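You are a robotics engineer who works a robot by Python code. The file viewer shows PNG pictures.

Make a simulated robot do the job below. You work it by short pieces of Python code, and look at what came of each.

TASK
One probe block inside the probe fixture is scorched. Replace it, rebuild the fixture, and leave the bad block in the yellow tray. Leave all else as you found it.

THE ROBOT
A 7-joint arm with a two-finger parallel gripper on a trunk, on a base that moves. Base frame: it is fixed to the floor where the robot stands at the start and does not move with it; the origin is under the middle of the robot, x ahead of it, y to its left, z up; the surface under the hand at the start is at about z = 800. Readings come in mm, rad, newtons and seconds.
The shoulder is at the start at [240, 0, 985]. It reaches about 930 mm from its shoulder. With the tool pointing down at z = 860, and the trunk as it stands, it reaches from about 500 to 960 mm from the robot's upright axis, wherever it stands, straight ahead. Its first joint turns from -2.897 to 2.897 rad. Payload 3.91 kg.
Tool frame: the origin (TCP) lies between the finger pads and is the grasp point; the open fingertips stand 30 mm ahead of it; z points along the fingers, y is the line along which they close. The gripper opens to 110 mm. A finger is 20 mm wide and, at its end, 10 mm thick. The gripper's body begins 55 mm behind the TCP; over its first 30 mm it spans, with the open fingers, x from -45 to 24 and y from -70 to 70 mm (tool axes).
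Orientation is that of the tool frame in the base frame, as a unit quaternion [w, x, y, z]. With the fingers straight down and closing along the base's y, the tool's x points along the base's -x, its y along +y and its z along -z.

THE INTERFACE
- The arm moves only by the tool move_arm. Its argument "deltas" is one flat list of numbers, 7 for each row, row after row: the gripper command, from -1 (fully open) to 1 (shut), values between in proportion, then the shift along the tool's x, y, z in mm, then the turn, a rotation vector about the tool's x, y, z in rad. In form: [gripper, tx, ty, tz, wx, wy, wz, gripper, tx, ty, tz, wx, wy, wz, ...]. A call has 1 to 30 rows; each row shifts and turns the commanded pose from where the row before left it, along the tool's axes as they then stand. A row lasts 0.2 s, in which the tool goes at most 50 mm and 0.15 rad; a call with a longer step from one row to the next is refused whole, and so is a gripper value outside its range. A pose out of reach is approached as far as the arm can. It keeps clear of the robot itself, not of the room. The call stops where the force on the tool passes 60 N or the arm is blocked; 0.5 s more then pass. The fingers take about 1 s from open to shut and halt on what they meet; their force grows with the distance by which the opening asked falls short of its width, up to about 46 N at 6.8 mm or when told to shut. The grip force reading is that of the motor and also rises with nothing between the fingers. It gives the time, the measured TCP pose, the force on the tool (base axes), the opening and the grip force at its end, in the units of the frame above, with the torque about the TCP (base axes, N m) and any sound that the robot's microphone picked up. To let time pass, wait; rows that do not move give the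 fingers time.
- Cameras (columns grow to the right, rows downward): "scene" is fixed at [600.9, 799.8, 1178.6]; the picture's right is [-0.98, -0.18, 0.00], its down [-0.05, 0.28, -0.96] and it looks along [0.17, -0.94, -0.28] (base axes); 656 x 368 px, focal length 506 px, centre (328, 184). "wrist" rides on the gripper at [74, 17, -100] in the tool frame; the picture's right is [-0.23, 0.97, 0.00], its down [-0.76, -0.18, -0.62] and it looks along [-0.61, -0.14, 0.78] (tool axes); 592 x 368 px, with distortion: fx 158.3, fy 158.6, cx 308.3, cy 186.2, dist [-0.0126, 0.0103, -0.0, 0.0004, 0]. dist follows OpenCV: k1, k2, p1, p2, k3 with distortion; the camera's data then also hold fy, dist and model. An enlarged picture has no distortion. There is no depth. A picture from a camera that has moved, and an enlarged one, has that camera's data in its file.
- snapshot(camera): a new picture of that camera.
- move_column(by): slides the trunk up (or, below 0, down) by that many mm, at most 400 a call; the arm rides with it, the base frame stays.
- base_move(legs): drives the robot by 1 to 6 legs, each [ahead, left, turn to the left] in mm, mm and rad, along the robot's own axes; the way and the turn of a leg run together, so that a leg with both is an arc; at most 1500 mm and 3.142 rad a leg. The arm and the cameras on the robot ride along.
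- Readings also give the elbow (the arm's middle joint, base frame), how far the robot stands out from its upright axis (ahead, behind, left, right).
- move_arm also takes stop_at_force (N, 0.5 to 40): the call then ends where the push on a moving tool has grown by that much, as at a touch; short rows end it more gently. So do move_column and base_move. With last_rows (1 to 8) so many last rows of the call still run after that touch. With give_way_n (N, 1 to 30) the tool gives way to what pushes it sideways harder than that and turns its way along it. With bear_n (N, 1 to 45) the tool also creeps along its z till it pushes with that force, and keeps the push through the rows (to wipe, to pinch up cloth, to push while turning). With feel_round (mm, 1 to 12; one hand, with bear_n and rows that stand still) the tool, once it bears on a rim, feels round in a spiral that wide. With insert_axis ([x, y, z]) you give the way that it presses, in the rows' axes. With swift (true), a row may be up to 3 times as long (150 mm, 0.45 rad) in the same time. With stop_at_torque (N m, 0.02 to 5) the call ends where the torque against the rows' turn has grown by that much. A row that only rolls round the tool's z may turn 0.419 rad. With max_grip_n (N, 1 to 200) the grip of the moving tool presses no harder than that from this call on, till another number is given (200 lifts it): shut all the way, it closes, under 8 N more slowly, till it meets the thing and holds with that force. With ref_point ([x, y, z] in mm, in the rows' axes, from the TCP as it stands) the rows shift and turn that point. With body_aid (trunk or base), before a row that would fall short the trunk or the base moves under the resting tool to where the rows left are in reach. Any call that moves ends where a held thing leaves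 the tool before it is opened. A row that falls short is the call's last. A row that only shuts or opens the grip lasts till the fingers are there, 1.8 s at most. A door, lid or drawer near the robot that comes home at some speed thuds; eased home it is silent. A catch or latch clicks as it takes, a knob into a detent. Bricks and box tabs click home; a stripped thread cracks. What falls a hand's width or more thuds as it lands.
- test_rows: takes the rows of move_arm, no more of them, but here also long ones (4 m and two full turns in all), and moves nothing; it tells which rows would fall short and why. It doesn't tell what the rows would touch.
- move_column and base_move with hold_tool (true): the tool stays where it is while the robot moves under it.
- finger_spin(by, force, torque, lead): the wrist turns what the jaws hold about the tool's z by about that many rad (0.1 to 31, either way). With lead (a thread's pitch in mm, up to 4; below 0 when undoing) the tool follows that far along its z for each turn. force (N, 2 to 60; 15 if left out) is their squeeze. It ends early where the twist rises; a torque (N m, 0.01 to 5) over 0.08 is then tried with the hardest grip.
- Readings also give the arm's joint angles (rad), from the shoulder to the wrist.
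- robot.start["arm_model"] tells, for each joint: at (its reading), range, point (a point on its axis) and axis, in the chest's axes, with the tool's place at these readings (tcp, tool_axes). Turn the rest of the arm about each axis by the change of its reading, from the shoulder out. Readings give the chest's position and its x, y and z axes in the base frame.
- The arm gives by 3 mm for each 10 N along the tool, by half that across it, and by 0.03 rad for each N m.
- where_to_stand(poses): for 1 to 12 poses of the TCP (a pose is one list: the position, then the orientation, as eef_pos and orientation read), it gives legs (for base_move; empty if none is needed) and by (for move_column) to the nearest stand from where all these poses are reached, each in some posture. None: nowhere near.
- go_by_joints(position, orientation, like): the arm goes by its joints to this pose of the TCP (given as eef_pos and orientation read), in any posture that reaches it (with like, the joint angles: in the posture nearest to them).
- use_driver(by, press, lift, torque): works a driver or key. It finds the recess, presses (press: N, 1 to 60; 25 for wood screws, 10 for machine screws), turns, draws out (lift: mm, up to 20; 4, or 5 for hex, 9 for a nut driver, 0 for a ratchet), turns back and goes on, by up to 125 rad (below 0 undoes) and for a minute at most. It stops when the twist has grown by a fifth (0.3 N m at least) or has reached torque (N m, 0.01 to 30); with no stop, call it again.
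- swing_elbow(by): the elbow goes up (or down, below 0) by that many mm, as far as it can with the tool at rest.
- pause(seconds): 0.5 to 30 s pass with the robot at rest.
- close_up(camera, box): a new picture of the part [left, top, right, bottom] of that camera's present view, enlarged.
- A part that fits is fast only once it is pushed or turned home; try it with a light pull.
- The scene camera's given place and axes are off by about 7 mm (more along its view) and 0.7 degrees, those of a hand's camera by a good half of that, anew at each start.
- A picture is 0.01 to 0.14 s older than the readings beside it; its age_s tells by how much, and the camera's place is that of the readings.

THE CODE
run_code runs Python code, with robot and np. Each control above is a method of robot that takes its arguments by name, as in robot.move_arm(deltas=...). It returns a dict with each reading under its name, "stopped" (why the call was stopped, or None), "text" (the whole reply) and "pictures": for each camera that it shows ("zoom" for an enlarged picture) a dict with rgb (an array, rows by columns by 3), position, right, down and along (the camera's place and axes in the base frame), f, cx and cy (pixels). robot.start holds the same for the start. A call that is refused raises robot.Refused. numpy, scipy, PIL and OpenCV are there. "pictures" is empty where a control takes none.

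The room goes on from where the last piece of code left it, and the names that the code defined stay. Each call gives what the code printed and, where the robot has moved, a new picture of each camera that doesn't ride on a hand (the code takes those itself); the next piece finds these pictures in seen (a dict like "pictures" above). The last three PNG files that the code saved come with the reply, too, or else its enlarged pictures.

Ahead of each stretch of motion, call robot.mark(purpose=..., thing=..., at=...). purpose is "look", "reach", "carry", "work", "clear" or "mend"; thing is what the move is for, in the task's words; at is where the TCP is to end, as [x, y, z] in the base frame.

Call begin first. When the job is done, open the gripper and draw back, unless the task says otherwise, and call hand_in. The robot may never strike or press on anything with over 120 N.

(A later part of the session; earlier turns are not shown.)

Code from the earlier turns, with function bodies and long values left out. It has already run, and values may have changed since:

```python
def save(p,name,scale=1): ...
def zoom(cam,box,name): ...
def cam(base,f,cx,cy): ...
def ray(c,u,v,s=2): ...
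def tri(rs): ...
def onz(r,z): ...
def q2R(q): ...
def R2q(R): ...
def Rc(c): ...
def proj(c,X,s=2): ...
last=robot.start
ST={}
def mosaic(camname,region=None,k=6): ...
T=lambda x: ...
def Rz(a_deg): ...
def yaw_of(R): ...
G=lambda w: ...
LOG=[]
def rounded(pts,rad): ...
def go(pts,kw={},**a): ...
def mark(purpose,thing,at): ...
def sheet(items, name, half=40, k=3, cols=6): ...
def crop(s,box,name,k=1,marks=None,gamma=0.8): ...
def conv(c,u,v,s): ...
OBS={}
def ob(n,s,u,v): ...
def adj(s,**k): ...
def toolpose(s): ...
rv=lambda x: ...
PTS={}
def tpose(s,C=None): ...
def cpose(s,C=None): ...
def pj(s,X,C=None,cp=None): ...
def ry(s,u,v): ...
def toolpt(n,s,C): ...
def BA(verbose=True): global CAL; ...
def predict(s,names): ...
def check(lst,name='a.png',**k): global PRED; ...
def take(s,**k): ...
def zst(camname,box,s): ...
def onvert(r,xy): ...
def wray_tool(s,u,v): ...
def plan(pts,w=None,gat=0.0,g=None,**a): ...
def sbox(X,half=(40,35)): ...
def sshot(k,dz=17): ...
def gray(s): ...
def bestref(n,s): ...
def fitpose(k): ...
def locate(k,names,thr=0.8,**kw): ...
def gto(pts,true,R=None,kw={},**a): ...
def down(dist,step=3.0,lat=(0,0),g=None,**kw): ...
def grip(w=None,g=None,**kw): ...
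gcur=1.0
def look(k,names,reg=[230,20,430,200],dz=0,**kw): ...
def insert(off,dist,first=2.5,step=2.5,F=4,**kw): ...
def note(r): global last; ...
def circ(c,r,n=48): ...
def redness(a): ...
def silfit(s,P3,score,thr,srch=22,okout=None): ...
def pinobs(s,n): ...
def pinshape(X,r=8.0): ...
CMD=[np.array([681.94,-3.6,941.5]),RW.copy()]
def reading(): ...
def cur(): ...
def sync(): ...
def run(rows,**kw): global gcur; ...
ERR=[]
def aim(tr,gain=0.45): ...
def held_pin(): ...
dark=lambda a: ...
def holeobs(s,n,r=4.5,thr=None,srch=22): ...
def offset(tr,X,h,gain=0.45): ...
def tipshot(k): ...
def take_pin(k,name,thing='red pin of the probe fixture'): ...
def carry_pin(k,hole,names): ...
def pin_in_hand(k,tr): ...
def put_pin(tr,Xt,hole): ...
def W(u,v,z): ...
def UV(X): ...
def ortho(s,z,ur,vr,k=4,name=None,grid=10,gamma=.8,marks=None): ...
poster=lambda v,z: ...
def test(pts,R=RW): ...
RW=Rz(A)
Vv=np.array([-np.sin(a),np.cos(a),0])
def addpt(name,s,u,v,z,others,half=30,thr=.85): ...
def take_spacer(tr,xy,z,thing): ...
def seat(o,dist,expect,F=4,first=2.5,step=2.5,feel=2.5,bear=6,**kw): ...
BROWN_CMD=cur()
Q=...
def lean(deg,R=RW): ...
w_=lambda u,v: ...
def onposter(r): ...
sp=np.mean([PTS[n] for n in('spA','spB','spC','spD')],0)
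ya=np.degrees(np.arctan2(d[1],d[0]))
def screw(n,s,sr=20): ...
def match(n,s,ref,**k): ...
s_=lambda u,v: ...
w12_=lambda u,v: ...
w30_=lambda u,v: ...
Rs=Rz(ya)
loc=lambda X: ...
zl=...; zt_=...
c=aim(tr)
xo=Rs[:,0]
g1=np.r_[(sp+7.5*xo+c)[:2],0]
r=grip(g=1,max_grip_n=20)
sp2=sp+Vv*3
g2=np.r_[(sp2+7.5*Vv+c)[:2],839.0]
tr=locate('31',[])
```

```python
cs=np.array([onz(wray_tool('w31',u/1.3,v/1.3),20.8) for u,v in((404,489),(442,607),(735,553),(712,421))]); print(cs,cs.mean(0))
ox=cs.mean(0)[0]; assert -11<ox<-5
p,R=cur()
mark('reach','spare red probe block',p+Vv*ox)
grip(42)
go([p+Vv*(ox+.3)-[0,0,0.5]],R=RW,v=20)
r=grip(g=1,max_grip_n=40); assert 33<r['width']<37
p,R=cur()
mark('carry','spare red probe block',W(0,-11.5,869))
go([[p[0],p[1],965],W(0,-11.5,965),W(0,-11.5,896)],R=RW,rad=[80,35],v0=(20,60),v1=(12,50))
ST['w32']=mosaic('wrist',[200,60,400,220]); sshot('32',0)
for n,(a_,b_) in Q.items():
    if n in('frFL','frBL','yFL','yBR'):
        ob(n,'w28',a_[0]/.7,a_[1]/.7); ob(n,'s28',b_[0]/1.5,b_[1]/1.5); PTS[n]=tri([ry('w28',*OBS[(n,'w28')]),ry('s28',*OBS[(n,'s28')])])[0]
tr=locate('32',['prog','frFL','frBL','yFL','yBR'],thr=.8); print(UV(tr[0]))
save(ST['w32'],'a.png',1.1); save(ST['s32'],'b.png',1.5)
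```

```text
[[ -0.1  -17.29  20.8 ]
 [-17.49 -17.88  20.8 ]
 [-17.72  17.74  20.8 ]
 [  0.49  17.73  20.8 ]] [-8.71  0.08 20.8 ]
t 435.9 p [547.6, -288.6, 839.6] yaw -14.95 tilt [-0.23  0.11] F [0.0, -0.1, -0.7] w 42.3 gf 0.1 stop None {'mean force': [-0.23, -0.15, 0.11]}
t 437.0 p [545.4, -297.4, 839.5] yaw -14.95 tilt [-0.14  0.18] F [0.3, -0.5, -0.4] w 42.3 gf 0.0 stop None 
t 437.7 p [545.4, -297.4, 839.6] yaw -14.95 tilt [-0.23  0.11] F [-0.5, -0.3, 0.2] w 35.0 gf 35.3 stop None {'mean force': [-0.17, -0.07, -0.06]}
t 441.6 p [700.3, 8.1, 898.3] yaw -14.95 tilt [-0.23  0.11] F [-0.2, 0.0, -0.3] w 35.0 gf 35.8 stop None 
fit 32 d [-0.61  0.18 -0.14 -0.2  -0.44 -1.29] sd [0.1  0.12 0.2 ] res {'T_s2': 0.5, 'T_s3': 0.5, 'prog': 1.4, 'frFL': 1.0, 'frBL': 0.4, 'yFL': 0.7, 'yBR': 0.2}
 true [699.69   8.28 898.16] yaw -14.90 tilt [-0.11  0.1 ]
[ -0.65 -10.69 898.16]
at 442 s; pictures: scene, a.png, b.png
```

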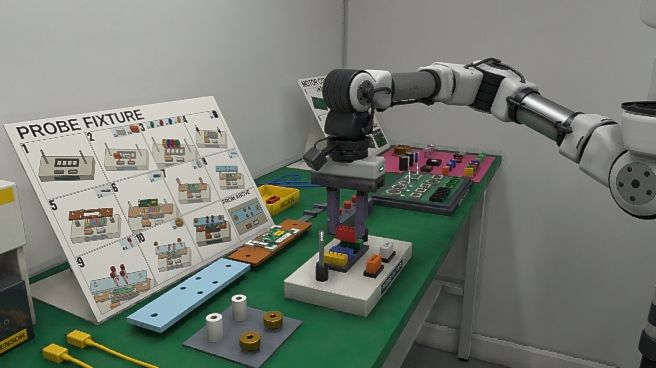

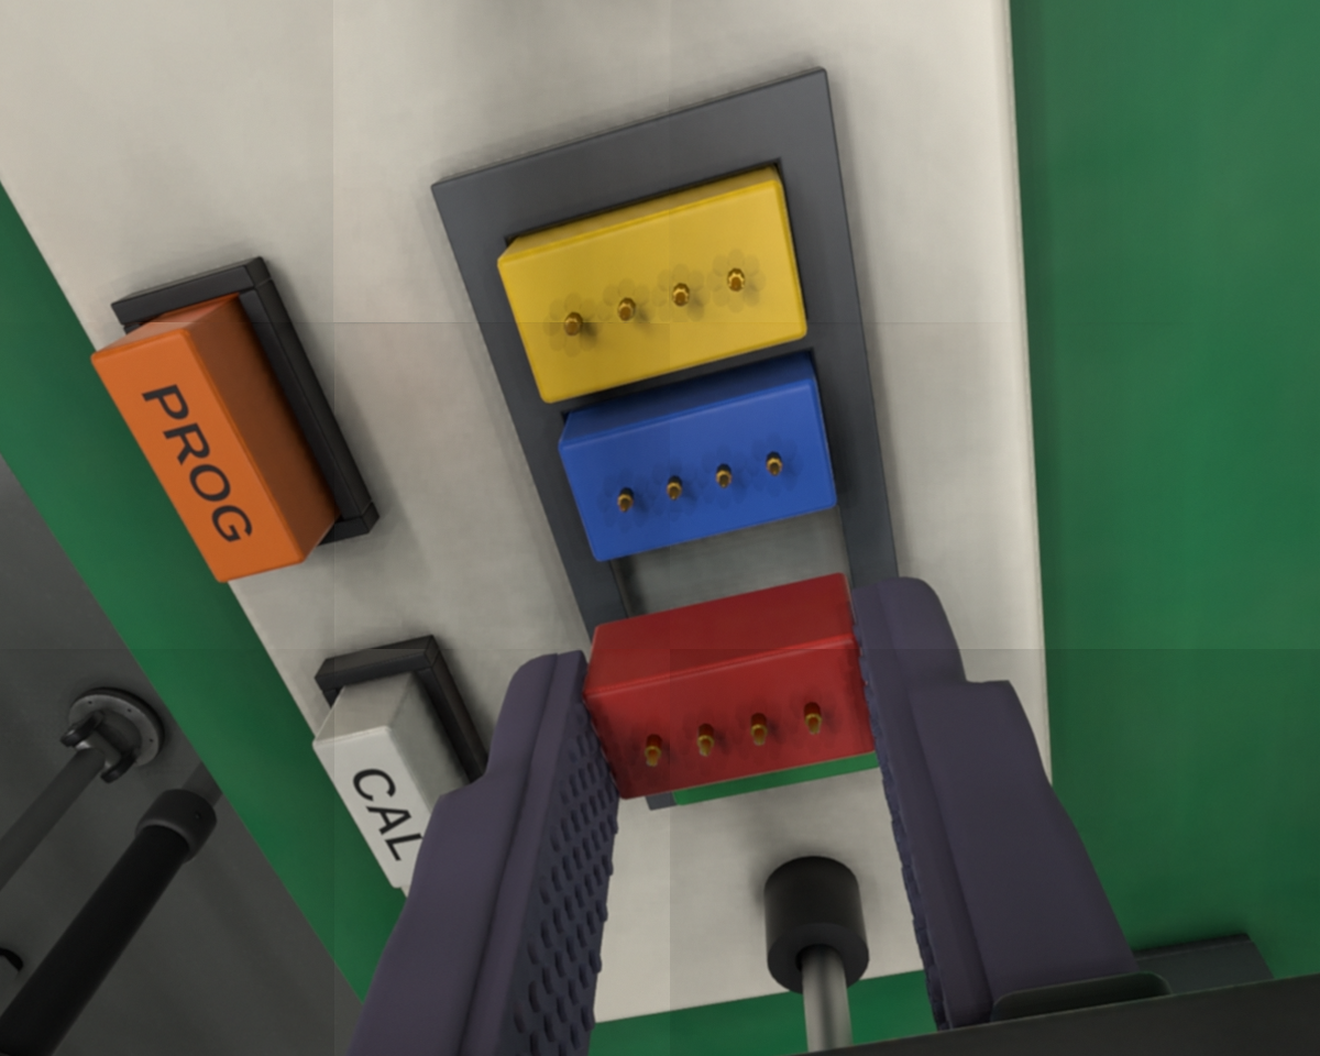

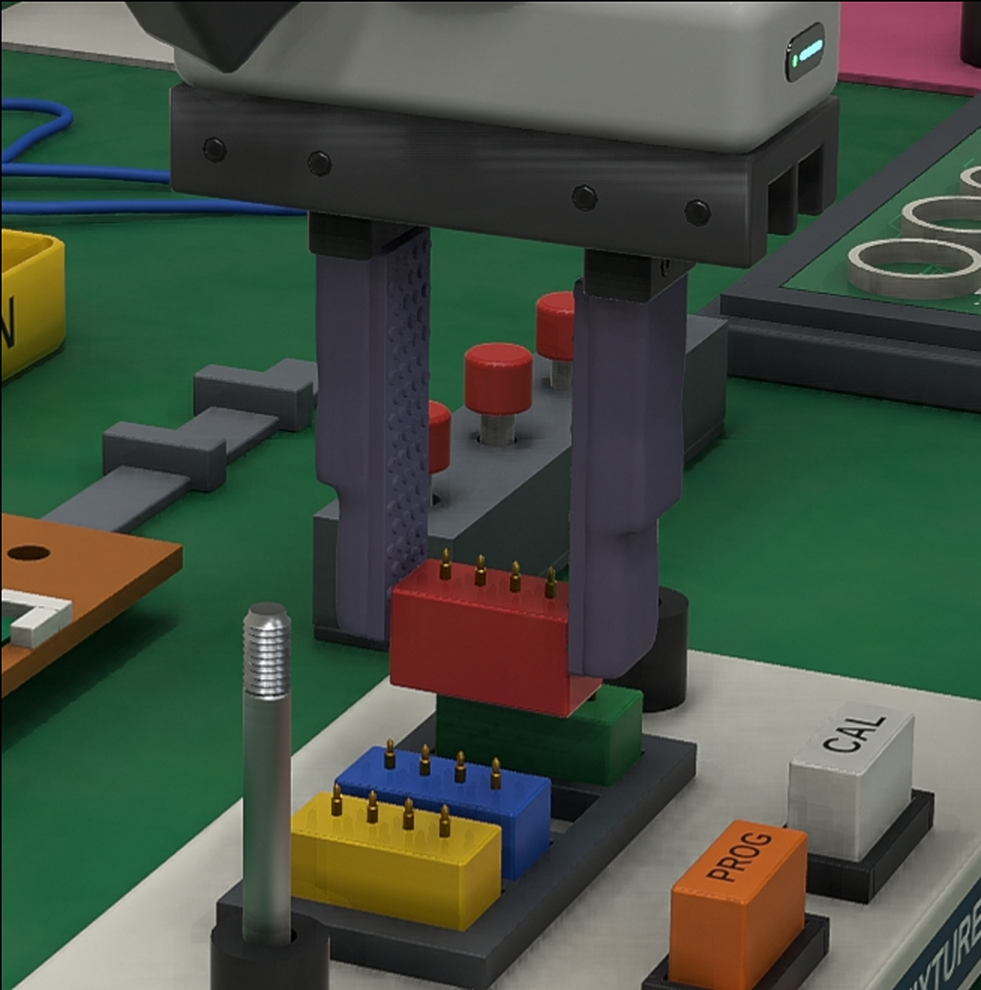

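```python
b1,e1=tri([ry('w32',594/1.1,624/1.1),ry('s32',567/1.5,717/1.5)]); b2,e2=tri([ry('w32',845/1.1,572/1.1),ry('s32',391/1.5,685/1.5)])
t1,t2=tr[1].T@(b1-tr[0]),tr[1].T@(b2-tr[0]); print(t1,t2,e1,e2)
cs=np.array([onz(wray_tool('w32',u/1.1,v/1.1),t1[2]-18) for u,v in((583,698),(619,801),(877,751),(856,634))]); print(cs,cs.mean(0))
BLK=np.array([cs.mean(0)[0],cs.mean(0)[1],(t1[2]+t2[2])/2]); print(BLK)
bot=tr[0]+tr[1]@BLK; pocket=W(0.08,-11.4,836.7); o=offset(tr,bot,pocket)
p,R=cur()
go([p+[o[0],o[1],-6],p+[o[0],o[1],-(bot[2]-839.2)+ERR[-1][2]*.55]],R=RW,v=25,rad=3,kw=dict(stop_at_force=4))
ST['w33']=mosaic('wrist',[200,60,400,220]); sshot('33',0); tr=locate('33',['prog','frFL','frBL','yFL','yBR'],thr=.8); print(UV(tr[0]+tr[1]@BLK))
save(ST['w33'],'a.png',.9); crop('s33',[150,300,560,640],'b.png',2.5)
```

```text
[  8.78 -17.84  38.53] [ 7.94 17.78 38.92] [0.05, 0.05] [0.21, 0.21]
[[  7.47 -17.98  20.53]
 [ -9.4  -18.25  20.53]
 [ -9.51  17.63  20.53]
 [  8.27  17.56  20.53]] [-0.79 -0.26 20.53]
[-0.79 -0.26 38.73]
 e [-0.43  0.95  2.16] seen [  1.06  -0.24 -22.73] shift [0.83 0.28]
t 443.1 p [699.6, 9.4, 878.7] yaw -14.95 tilt [-0.23  0.11] F [0.1, -0.2, -0.3] w 35.0 gf 36.3 stop None 
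fit 33 d [-0.36 -0.16 -0.42 -0.22  0.06 -0.12] sd [0.09 0.09 0.18] res {'T_s2': 0.4, 'T_s3': 0.4, 'prog': 1.6, 'frFL': 1.3, 'frBL': 0.0, 'yFL': 0.3, 'yBR': 0.2}
 true [699.24   9.24 878.28] yaw -15.01 tilt [-0.14  0.19]
[ -1.72 -10.57 839.55]
at 443 s; pictures: scene, a.png, b.png
```

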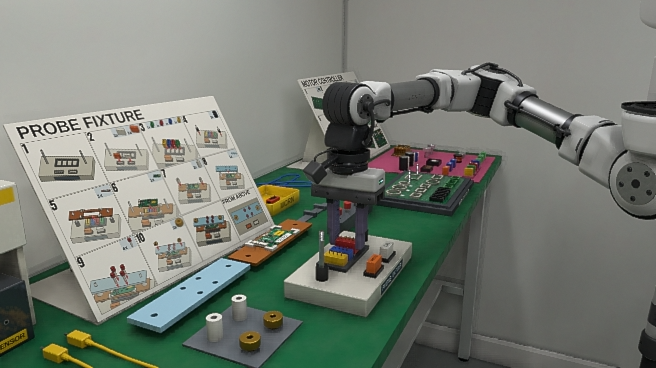

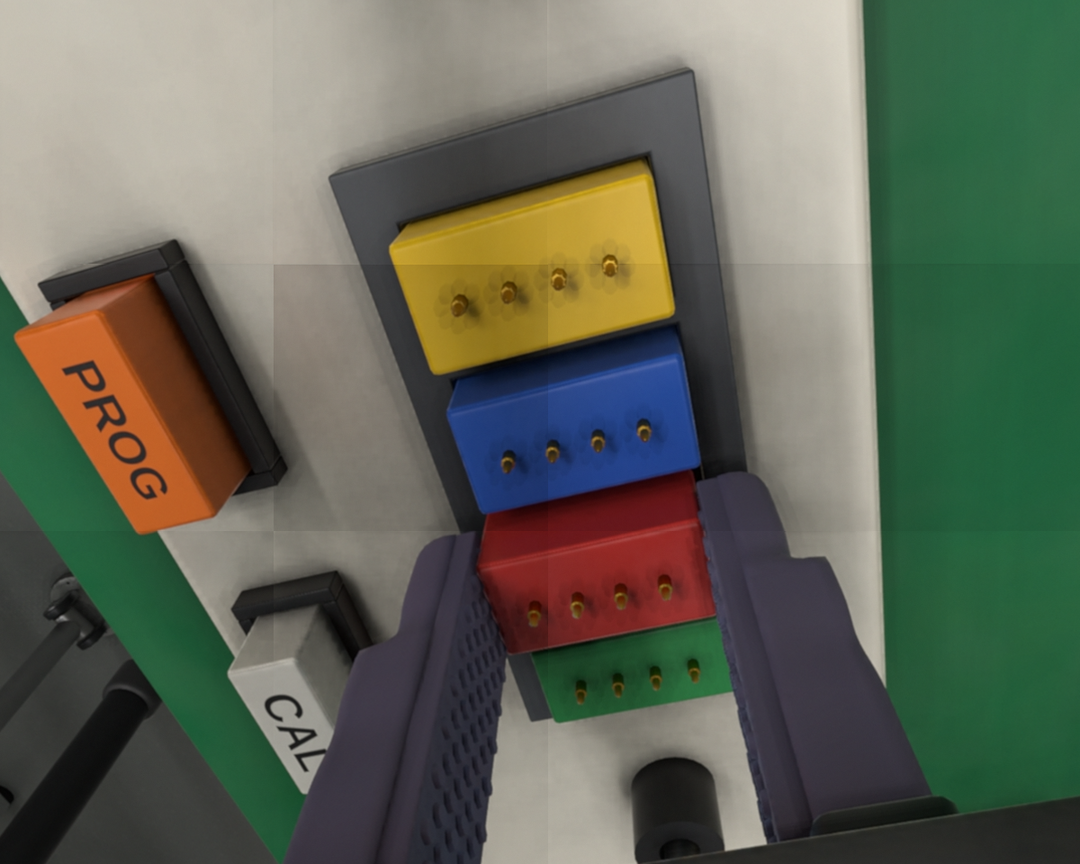

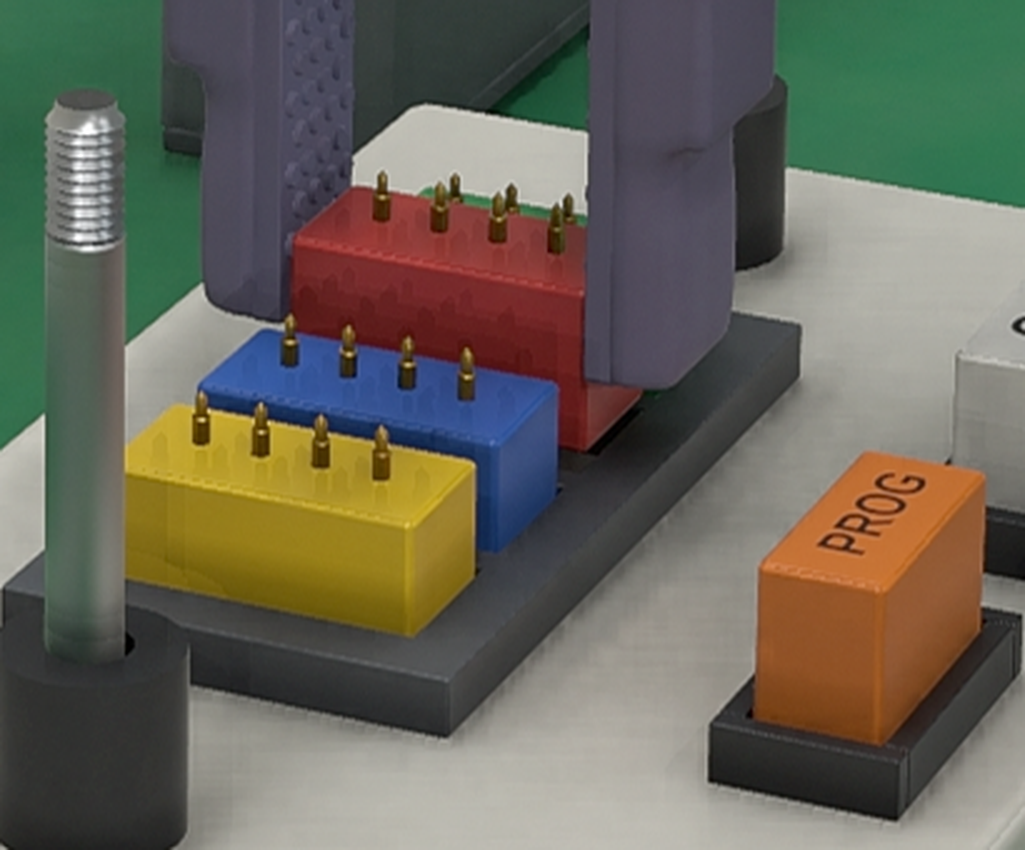

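```python
bot=tr[0]+tr[1]@BLK; o=offset(tr,bot,pocket,gain=.6)
r=seat(o,bot[2]-830.7,3.5,first=1.2,step=1.6,F=4,feel=2.5,bear=12)
ST['w34']=mosaic('wrist',[200,60,400,220]); sshot('34',0); tr=locate('34',['prog','frFL','frBL','yFL','yBR'],thr=.8); print(UV(tr[0]+tr[1]@BLK))
save(ST['w34'],'a.png',.9); crop('s34',[150,300,560,640],'b.png',2.5)
```

```text
e [-1.7   1.63  1.32] seen [ 1.53 -1.26 -2.85] shift [ 0.85 -0.61]
t 445.4 p [700.2, 6.5, 868.7] yaw -14.95 tilt [-0.3  0.2] F [0.1, 0.8, 0.7] w 35.0 gf 35.7 stop stopped in row 8: the force on the tool changed by as much as was asked; the commanded pose now lies on the row's line, as far along as the tool got 
  went 8.256634616098495 of 8.85198353850933
fit 34 d [ 0.22  1.41  0.33  0.05 -0.29  0.25] sd [0.08 0.07 0.18] res {'T_s2': 0.4, 'T_s3': 0.6, 'prog': 1.5, 'frFL': 1.5, 'frBL': 0.1, 'yFL': 0.2, 'yBR': 0.1}
 true [700.42   7.91 869.03] yaw -15.00 tilt [-0.14  0.11]
[ -0.22 -11.61 830.3 ]
at 445 s; pictures: scene, a.png, b.png
```

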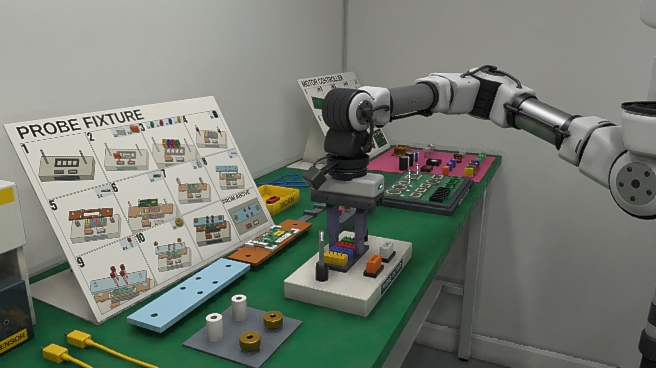

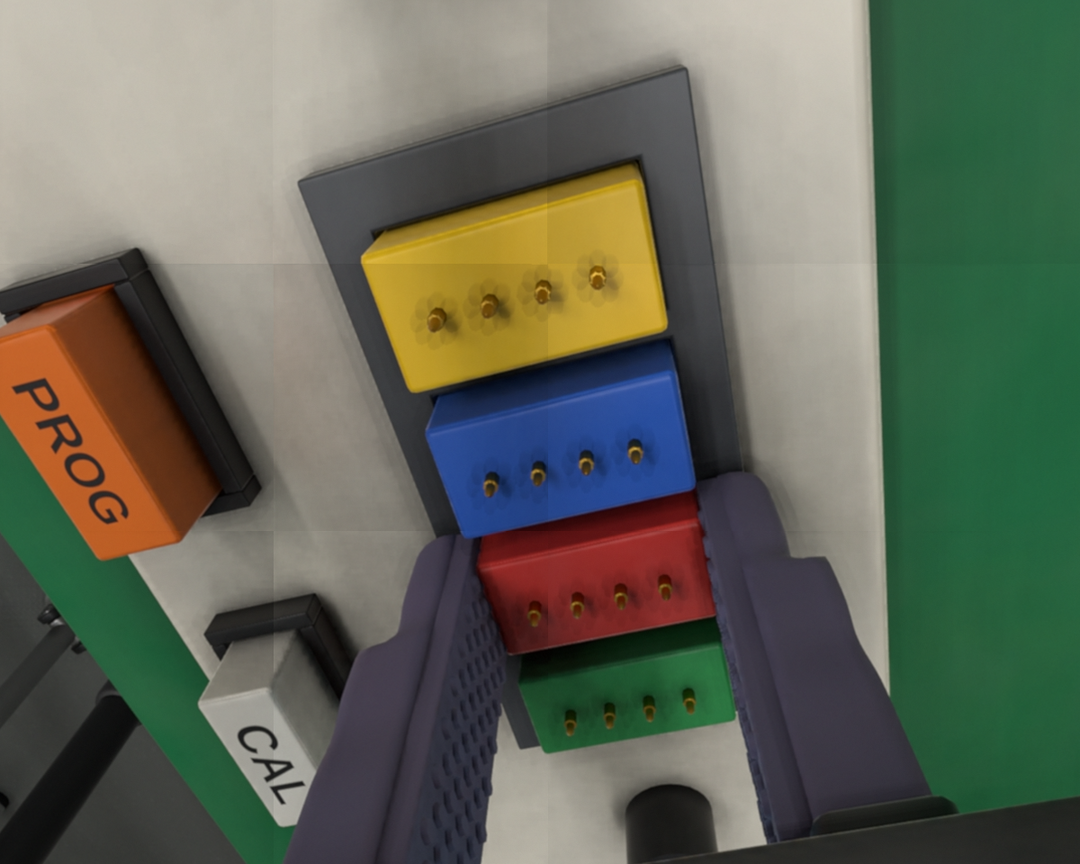

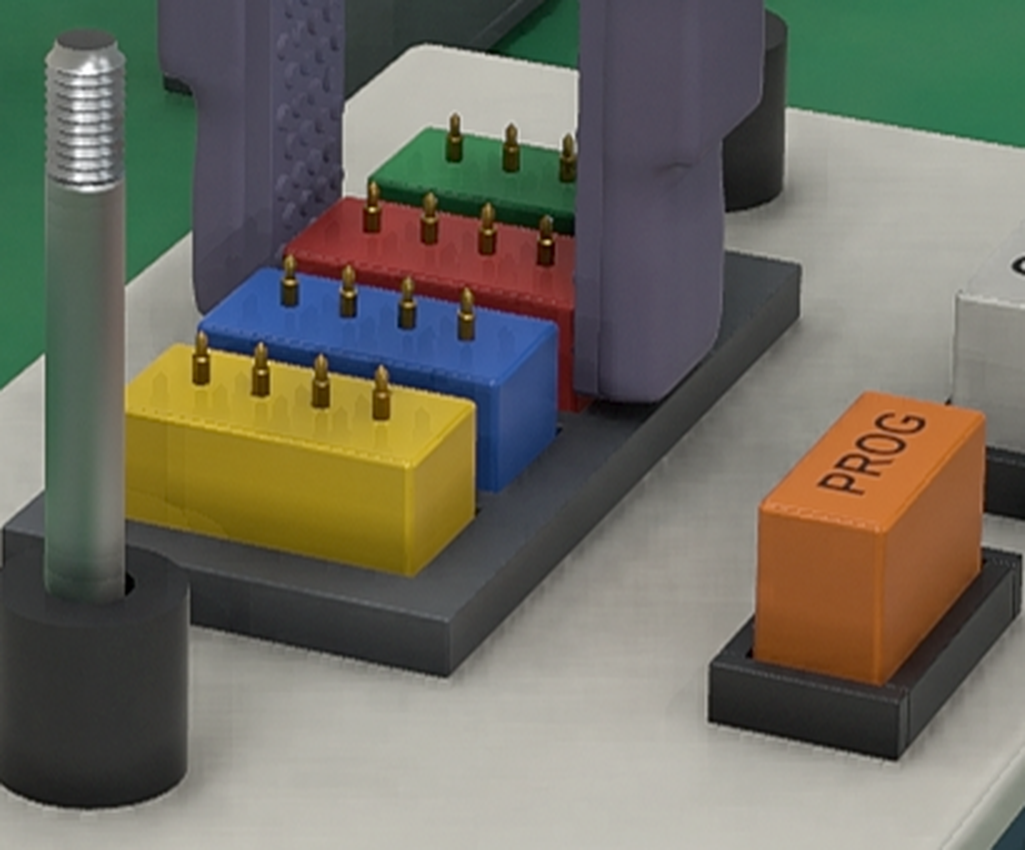

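```python
mark('work','spare red probe block',CMD[0])
r=run([[gcur,0,0,0,0,0,0]]*5,bear_n=22); print(r['text'][-300:])
z0=r['eef_pos'][2]
r=run([[gcur,0,0,-1.0,0,0,0]]*8+[[gcur,0,0,0,0,0,0]]*2) if False else None
```

```text
t 446.6 p [700.1, 6.5, 868.4] yaw -14.95 tilt [-0.14  0.18] F [-0.3, -2.8, 22.6] w 35.0 gf 36.2 stop None {'mean force': [-0.11, -0.71, 17.32]}

joints allow a turn about the tool's z of: [3.491, -2.618]
trunk travel left (down, up): [-501.0, 182.0]
robot x, y, heading: [-4.0, -0.6, 0.0]
stands out: [761.0, 340.0, 340.0, 340.0]
chest position: [139.1, -1.2, 987.4]
chest axes: [[1.0, 0.0, 0.0017], [0.0, 1.0, 0.0001], [-0.0017, -0.0001, 1.0]]
at 447 s; pictures: scene
```

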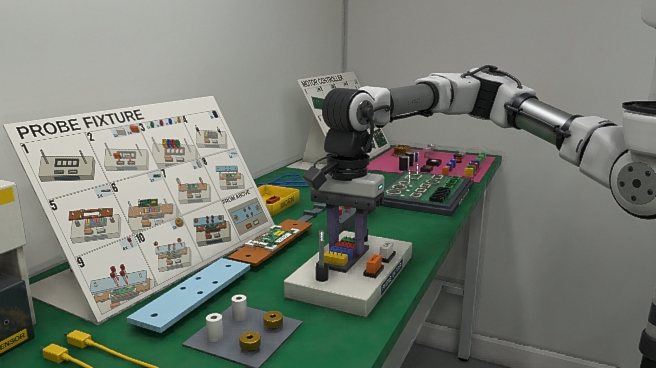

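```python
CMD[0]=np.array([700.2,6.8,868.4-6.7]); CMD[1]=RW.copy()
r=run([[gcur,0,0,-2.0,0,0,0]]*4+[[gcur,0,0,0,0,0,0]]*3)
c=zst('scene',sbox(W(0,-11.5,848),(27,15)),'st'); save(c,'a.png',2)
```

```text
t 448.1 p [700.2, 6.5, 868.6] yaw -14.95 tilt [-0.3  0.2] F [0.1, -0.3, 4.1] w 35.0 gf 35.9 stop None {'mean force': [-0.14, -0.27, 4.05]}
at 448 s; pictures: scene, a.png
```

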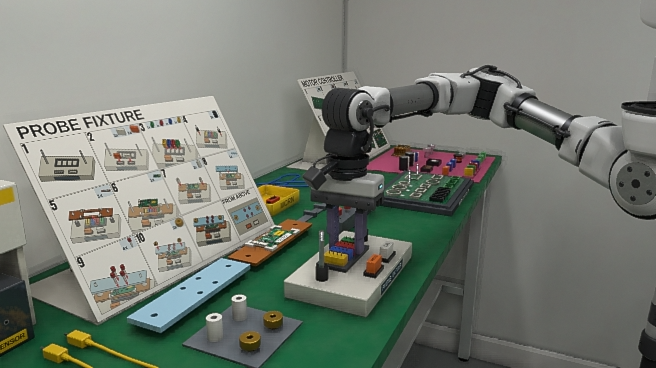

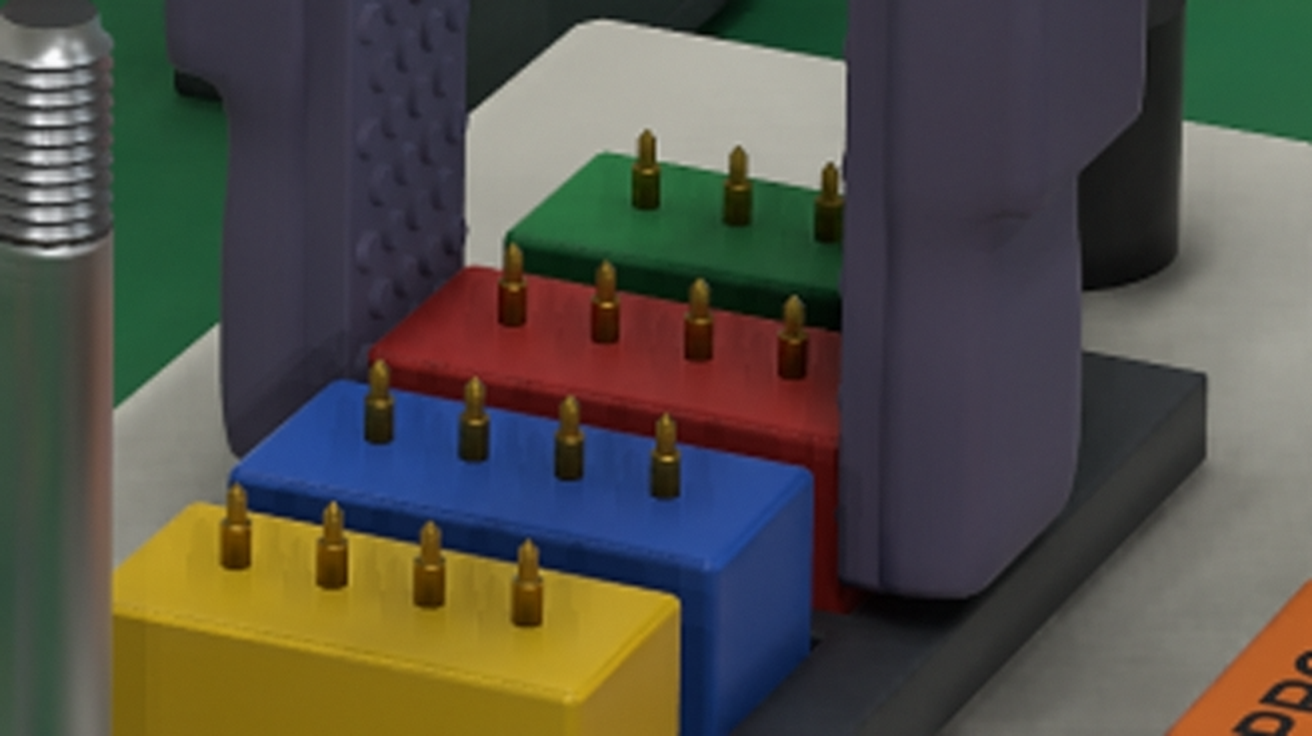

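```python
CMD[0]=np.array([700.2,6.8,868.6-1.7])
r=run([[gcur,0,0,-1.7,0,0,0]]*2+[[gcur,0,0,0,0,0,0]]*4)
c=zst('scene',sbox(W(0,-11.5,848),(27,15)),'st'); save(c,'a.png',2)
```

```text
t 449.4 p [701.5, 7.4, 870.1] yaw -14.95 tilt [-0.23  0.11] F [-0.5, -0.8, -0.2] w 35.0 gf 36.1 stop None {'mean force': [-0.4, 0.04, -0.46]}
at 449 s; pictures: scene, a.png
```

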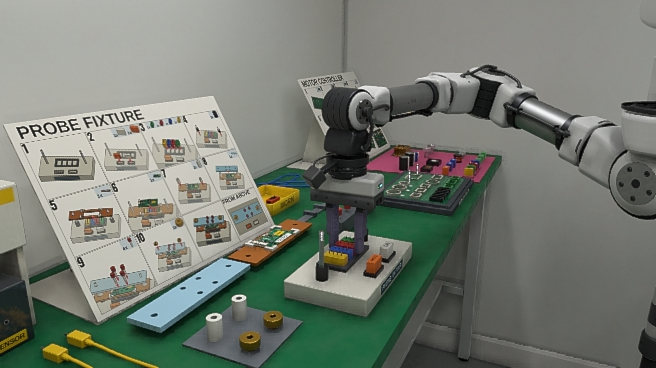

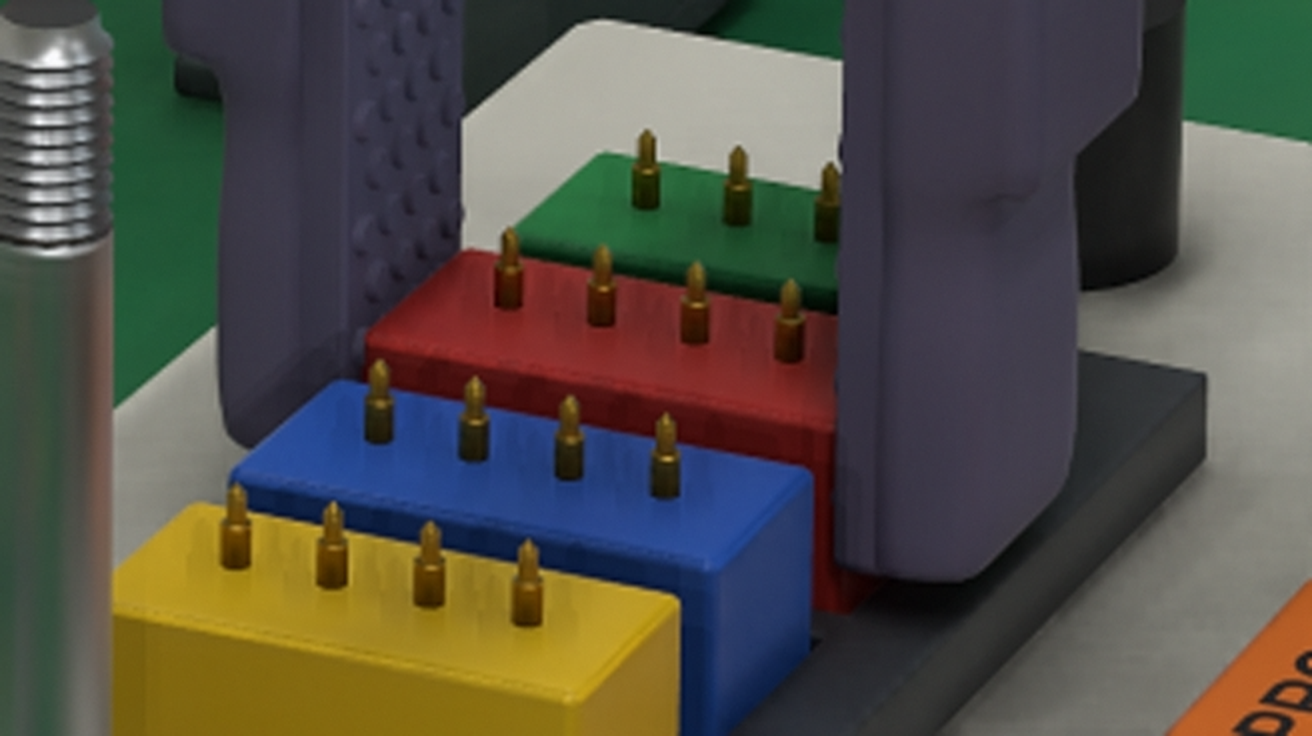

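```python
print([ (l['t'],w) for l in LOG for w in('click','sound','heard','thud','crack') if w in l['text']])
mark('work','spare red probe block',[700.3,7.2,868.6])
p,R=cur()
rows=plan([p+[0,0,7.0]],v=25)+[[gcur,0,0,1.2,0,0,0]]*9
r=run(rows,stop_at_force=2.5)
if r['eef_pos'][2]>872: r=run([[gcur,0,0,0,0,0,0]]*3,bear_n=12,feel_round=2.5)
c=zst('scene',sbox(W(0,-11.5,848),(27,15)),'st'); save(c,'a.png',2)
```

```text
[]
t 450.3 p [700.6, 7.9, 870.9] yaw -14.95 tilt [-0.23  0.11] F [0.2, -0.5, -0.2] w 35.0 gf 35.9 stop stopped in row 2: the force on the tool changed by as much as was asked; the commanded pose now lies on the row's line, as far along as the tool got
at 450 s; pictures: scene, a.png
```

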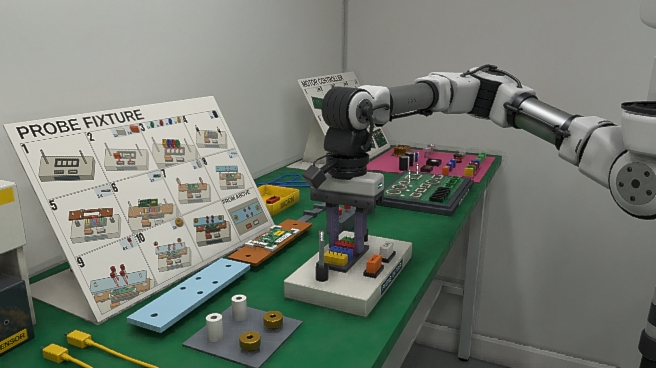

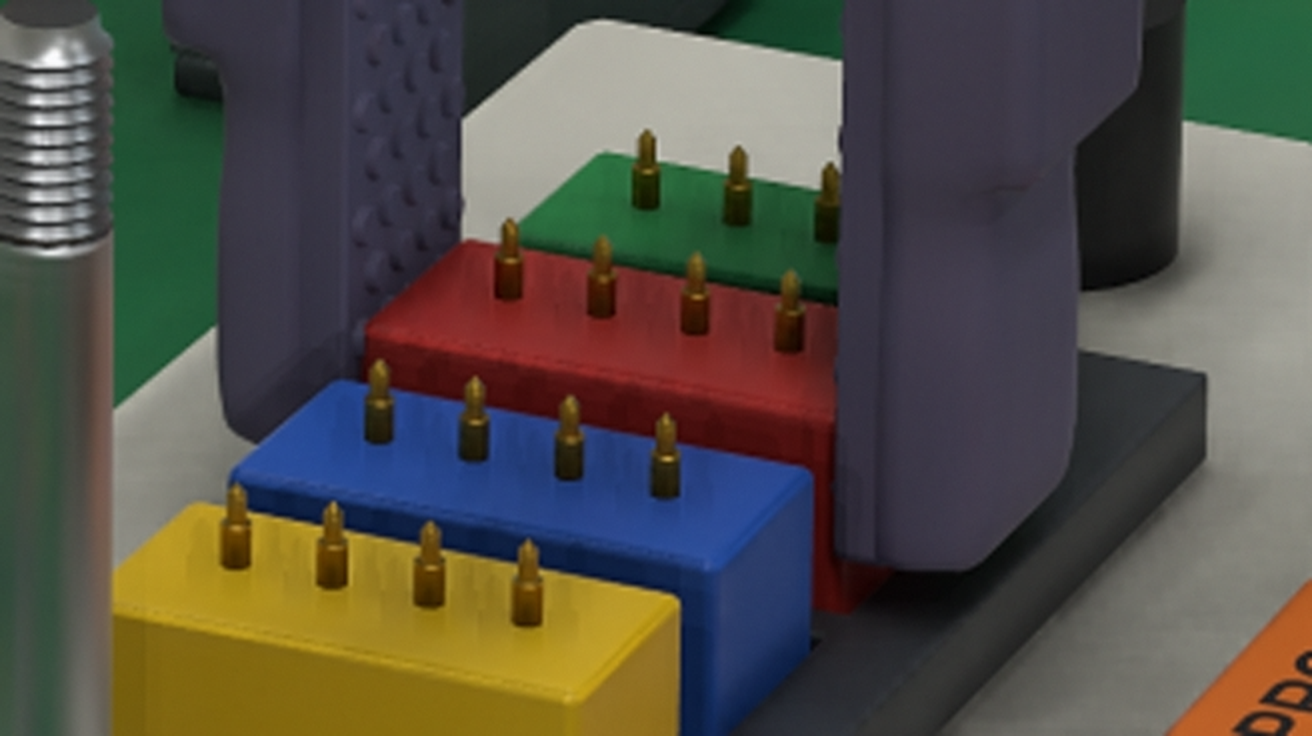

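```python
r=down(-6,2,stop_at_force=12)
r=down(10.5,1.2,stop_at_force=3.5)
c=zst('scene',sbox(W(0,-11.5,848),(27,15)),'st'); save(c,'a.png',2)
```

```text
t 451.2 p [700.1, 8.1, 876.2] yaw -14.95 tilt [-0.14  0.18] F [0.1, 0.2, -0.1] w 35.0 gf 36.4 stop None 
t 452.3 p [700.6, 8.9, 875.8] yaw -14.95 tilt [-0.23  0.11] F [-0.4, -0.8, 0.1] w 35.0 gf 35.8 stop stopped in row 3: the force on the tool changed by as much as was asked; the commanded pose now lies on the row's line, as far along as the tool got
at 452 s; pictures: scene, a.png
```

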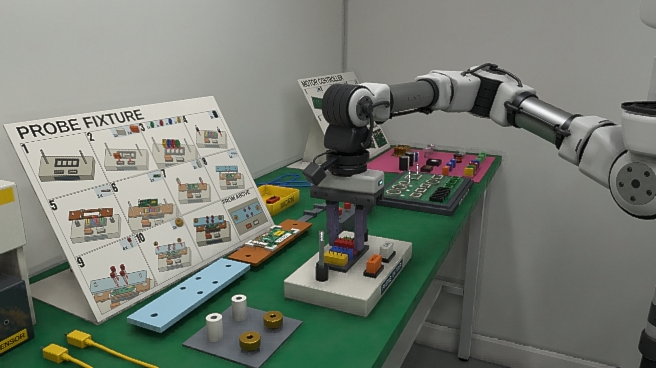

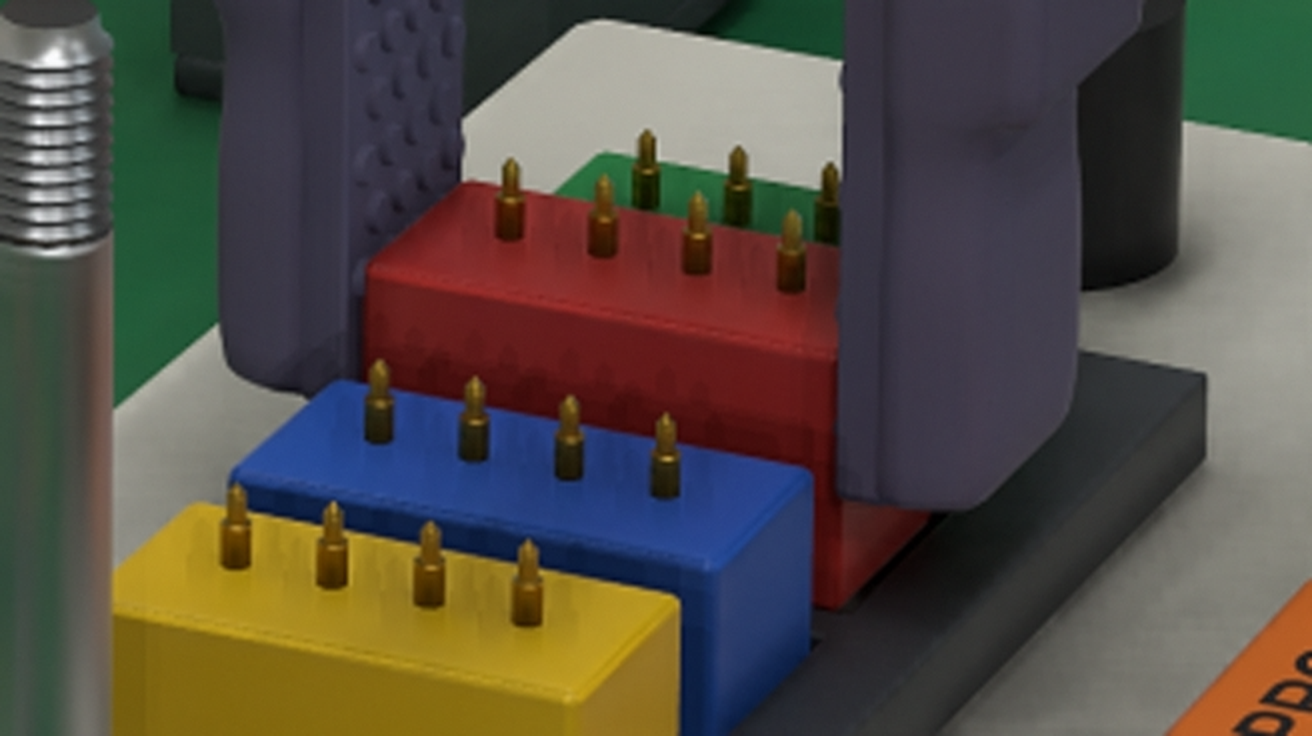

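```python
r=run([[gcur,0,0,0,0,0,0]]*3,bear_n=32,feel_round=2.0,max_grip_n=45); print(r['text'][-350:])
c=zst('scene',sbox(W(0,-11.5,848),(27,15)),'st'); save(c,'a.png',2)
```

```text
t 459.6 p [700.0, 6.8, 869.2] yaw -15.11 tilt [0.06 1.05] F [0.3, -0.3, 3.3] w 34.9 gf 45.7 stop stopped in row 3: it sank and bears again, or is held from two sides; the commanded pose is now the measured one {'mean force': [0.29, -0.5, 7.76], 'the tool went since the first touch': [-0.1, -0.7, 0.1]}
nk travel left (down, up): [-501.0, 181.0]
robot x, y, heading: [-4.0, -0.6, 0.0]
stands out: [761.0, 340.0, 340.0, 342.0]
chest position: [139.9, -0.0, 985.5]
chest axes: [[1.0, 0.0001, 0.0005], [-0.0001, 1.0, 0.0], [-0.0005, 0.0, 1.0]]
stopped in row 3: it sank and bears again, or is held from two sides; the commanded pose is now the measured one
at 460 s; pictures: scene, a.png
```

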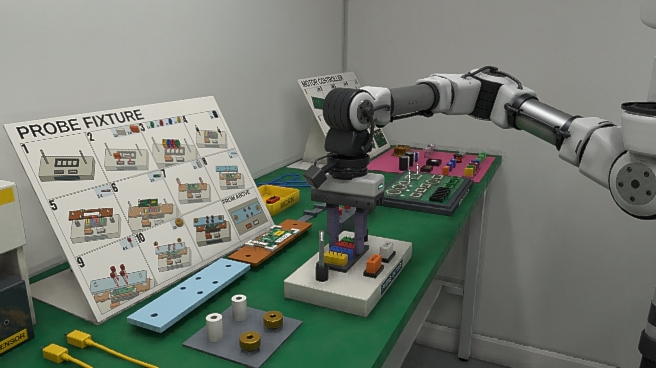

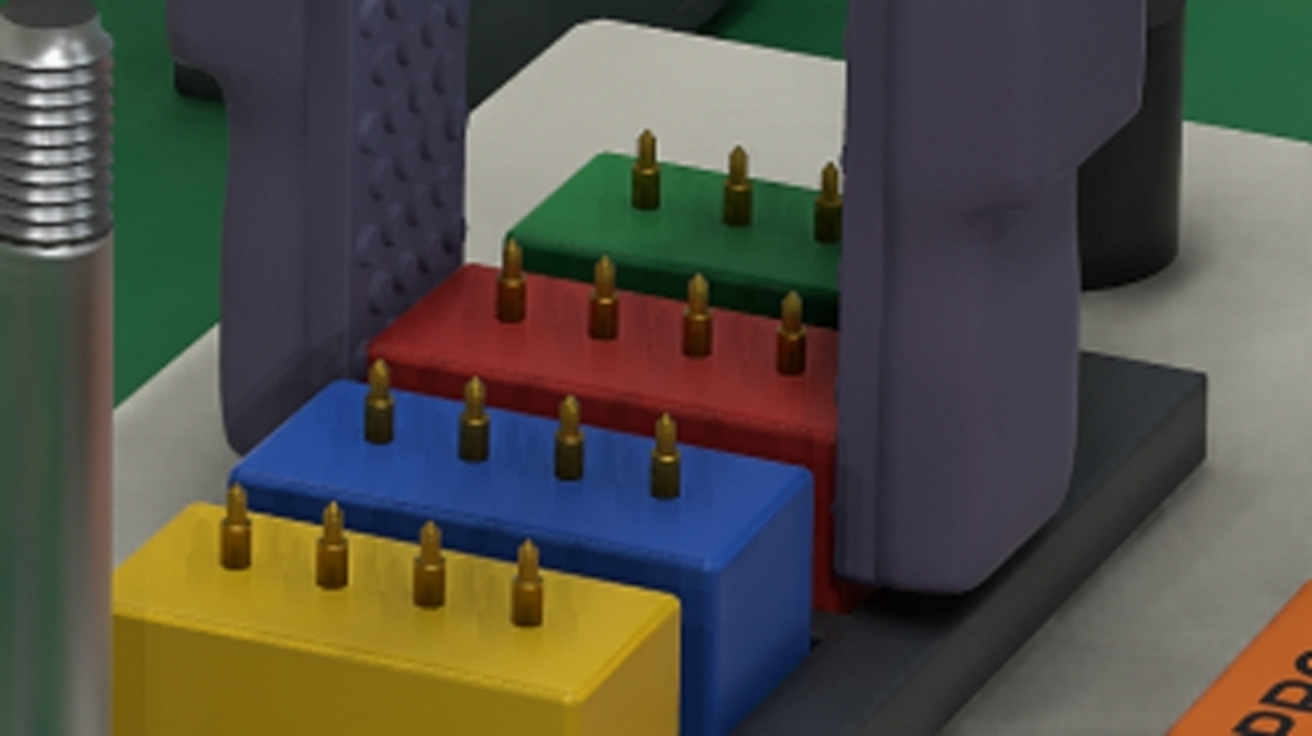

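```python
r=run([[gcur,0,0,-1.1,0,0,0]]*2+[[gcur,0,0,0,0,0,0]]*5)
c=zst('scene',sbox(W(0,-11.5,848),(27,15)),'st'); save(c,'a.png',2)
```

```text
t 461.0 p [702.0, 7.4, 870.3] yaw -15.11 tilt [-0.01  1.15] F [0.0, -0.4, -0.7] w 34.9 gf 45.2 stop None {'mean force': [-0.17, -0.04, -0.06]}
at 461 s; pictures: scene, a.png
```

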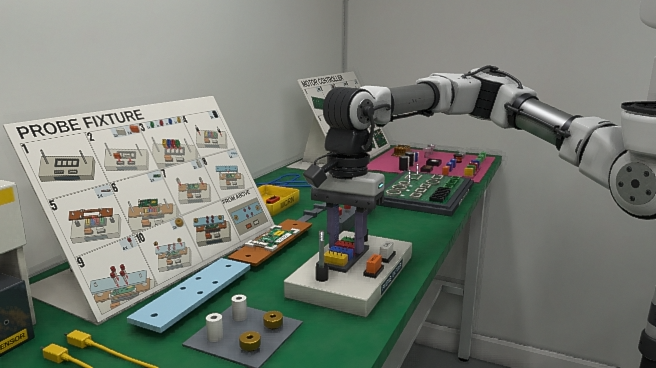

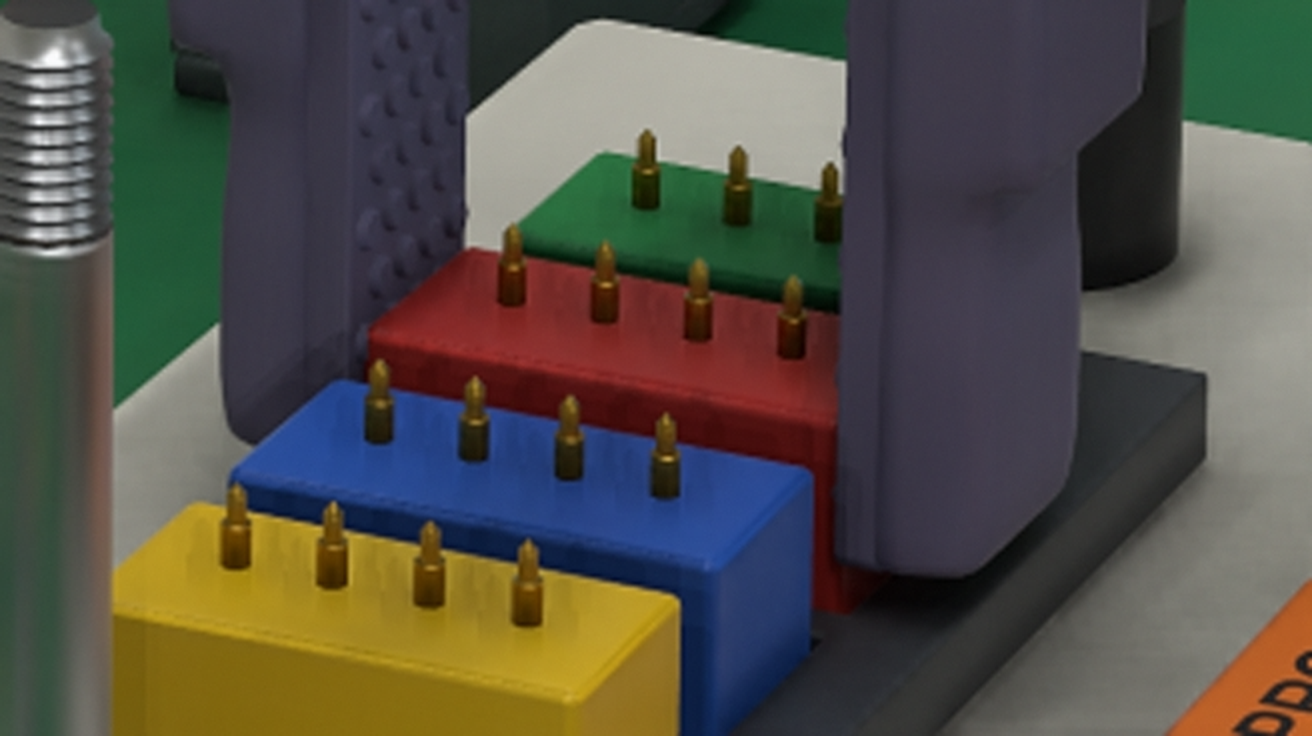

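```python
p,R=cur()
mark('carry','spare red probe block',p-[0,0,2])
go([p-[0,0,2.8]],R=RW,v=8)
p,R=cur()
mark('clear','spare red probe block',p+[0,0,25]); grip(46)
b=BROWN_CMD[0]; print(UV(b))
mark('reach','brown plate with the sample board',b)
go([[p[0],p[1],912],[b[0],b[1],912],[b[0],b[1],862]],R=RW,w=65,gat=.4,rad=[26,40],v0=(16,50),v1=(10,50))
ST['w35']=mosaic('wrist',[170,0,470,220]); sshot('35',0); tr=locate('35',['bar2a','bar2b','baseBR'],thr=.85)
ST['s35b']=mosaic('scene',[295,225,404,286])
save(ST['w35'],'a.png',.7); save(ST['s35'],'b.png',1.3); save(ST['s35b'],'c.png',1.6)
```

```text
t 461.6 p [700.2, 7.7, 869.6] yaw -14.79 tilt [0.15 0.55] F [-0.8, 1.1, 4.3] w 34.9 gf 45.8 stop None 
t 462.8 p [700.2, 7.6, 869.8] yaw -14.54 tilt [0.15 0.55] F [-0.3, 0.6, -0.2] w 45.7 gf 0.2 stop None {'mean force': [-0.24, 0.13, -0.06]}
[164.5 -45.  838. ]
t 465.3 p [851.7, -66.3, 860.7] yaw -14.63 tilt [-0.07  0.09] F [-1.0, -0.9, 0.4] w 64.7 gf 0.0 stop None 
not matched [('bar2a', None), ('bar2b', 0.59), ('baseBR', None)]
fit 35 d [-0.11 -0.05 -0.07  0.02  0.03 -0.03] sd [0.44 1.18 0.42] res {'T_s2': 0.2, 'T_s3': 0.1}
 true [851.59 -66.35 860.63] yaw -14.56 tilt [0.14 0.15]
at 465 s; pictures: scene, a.png, b.png, c.png
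```

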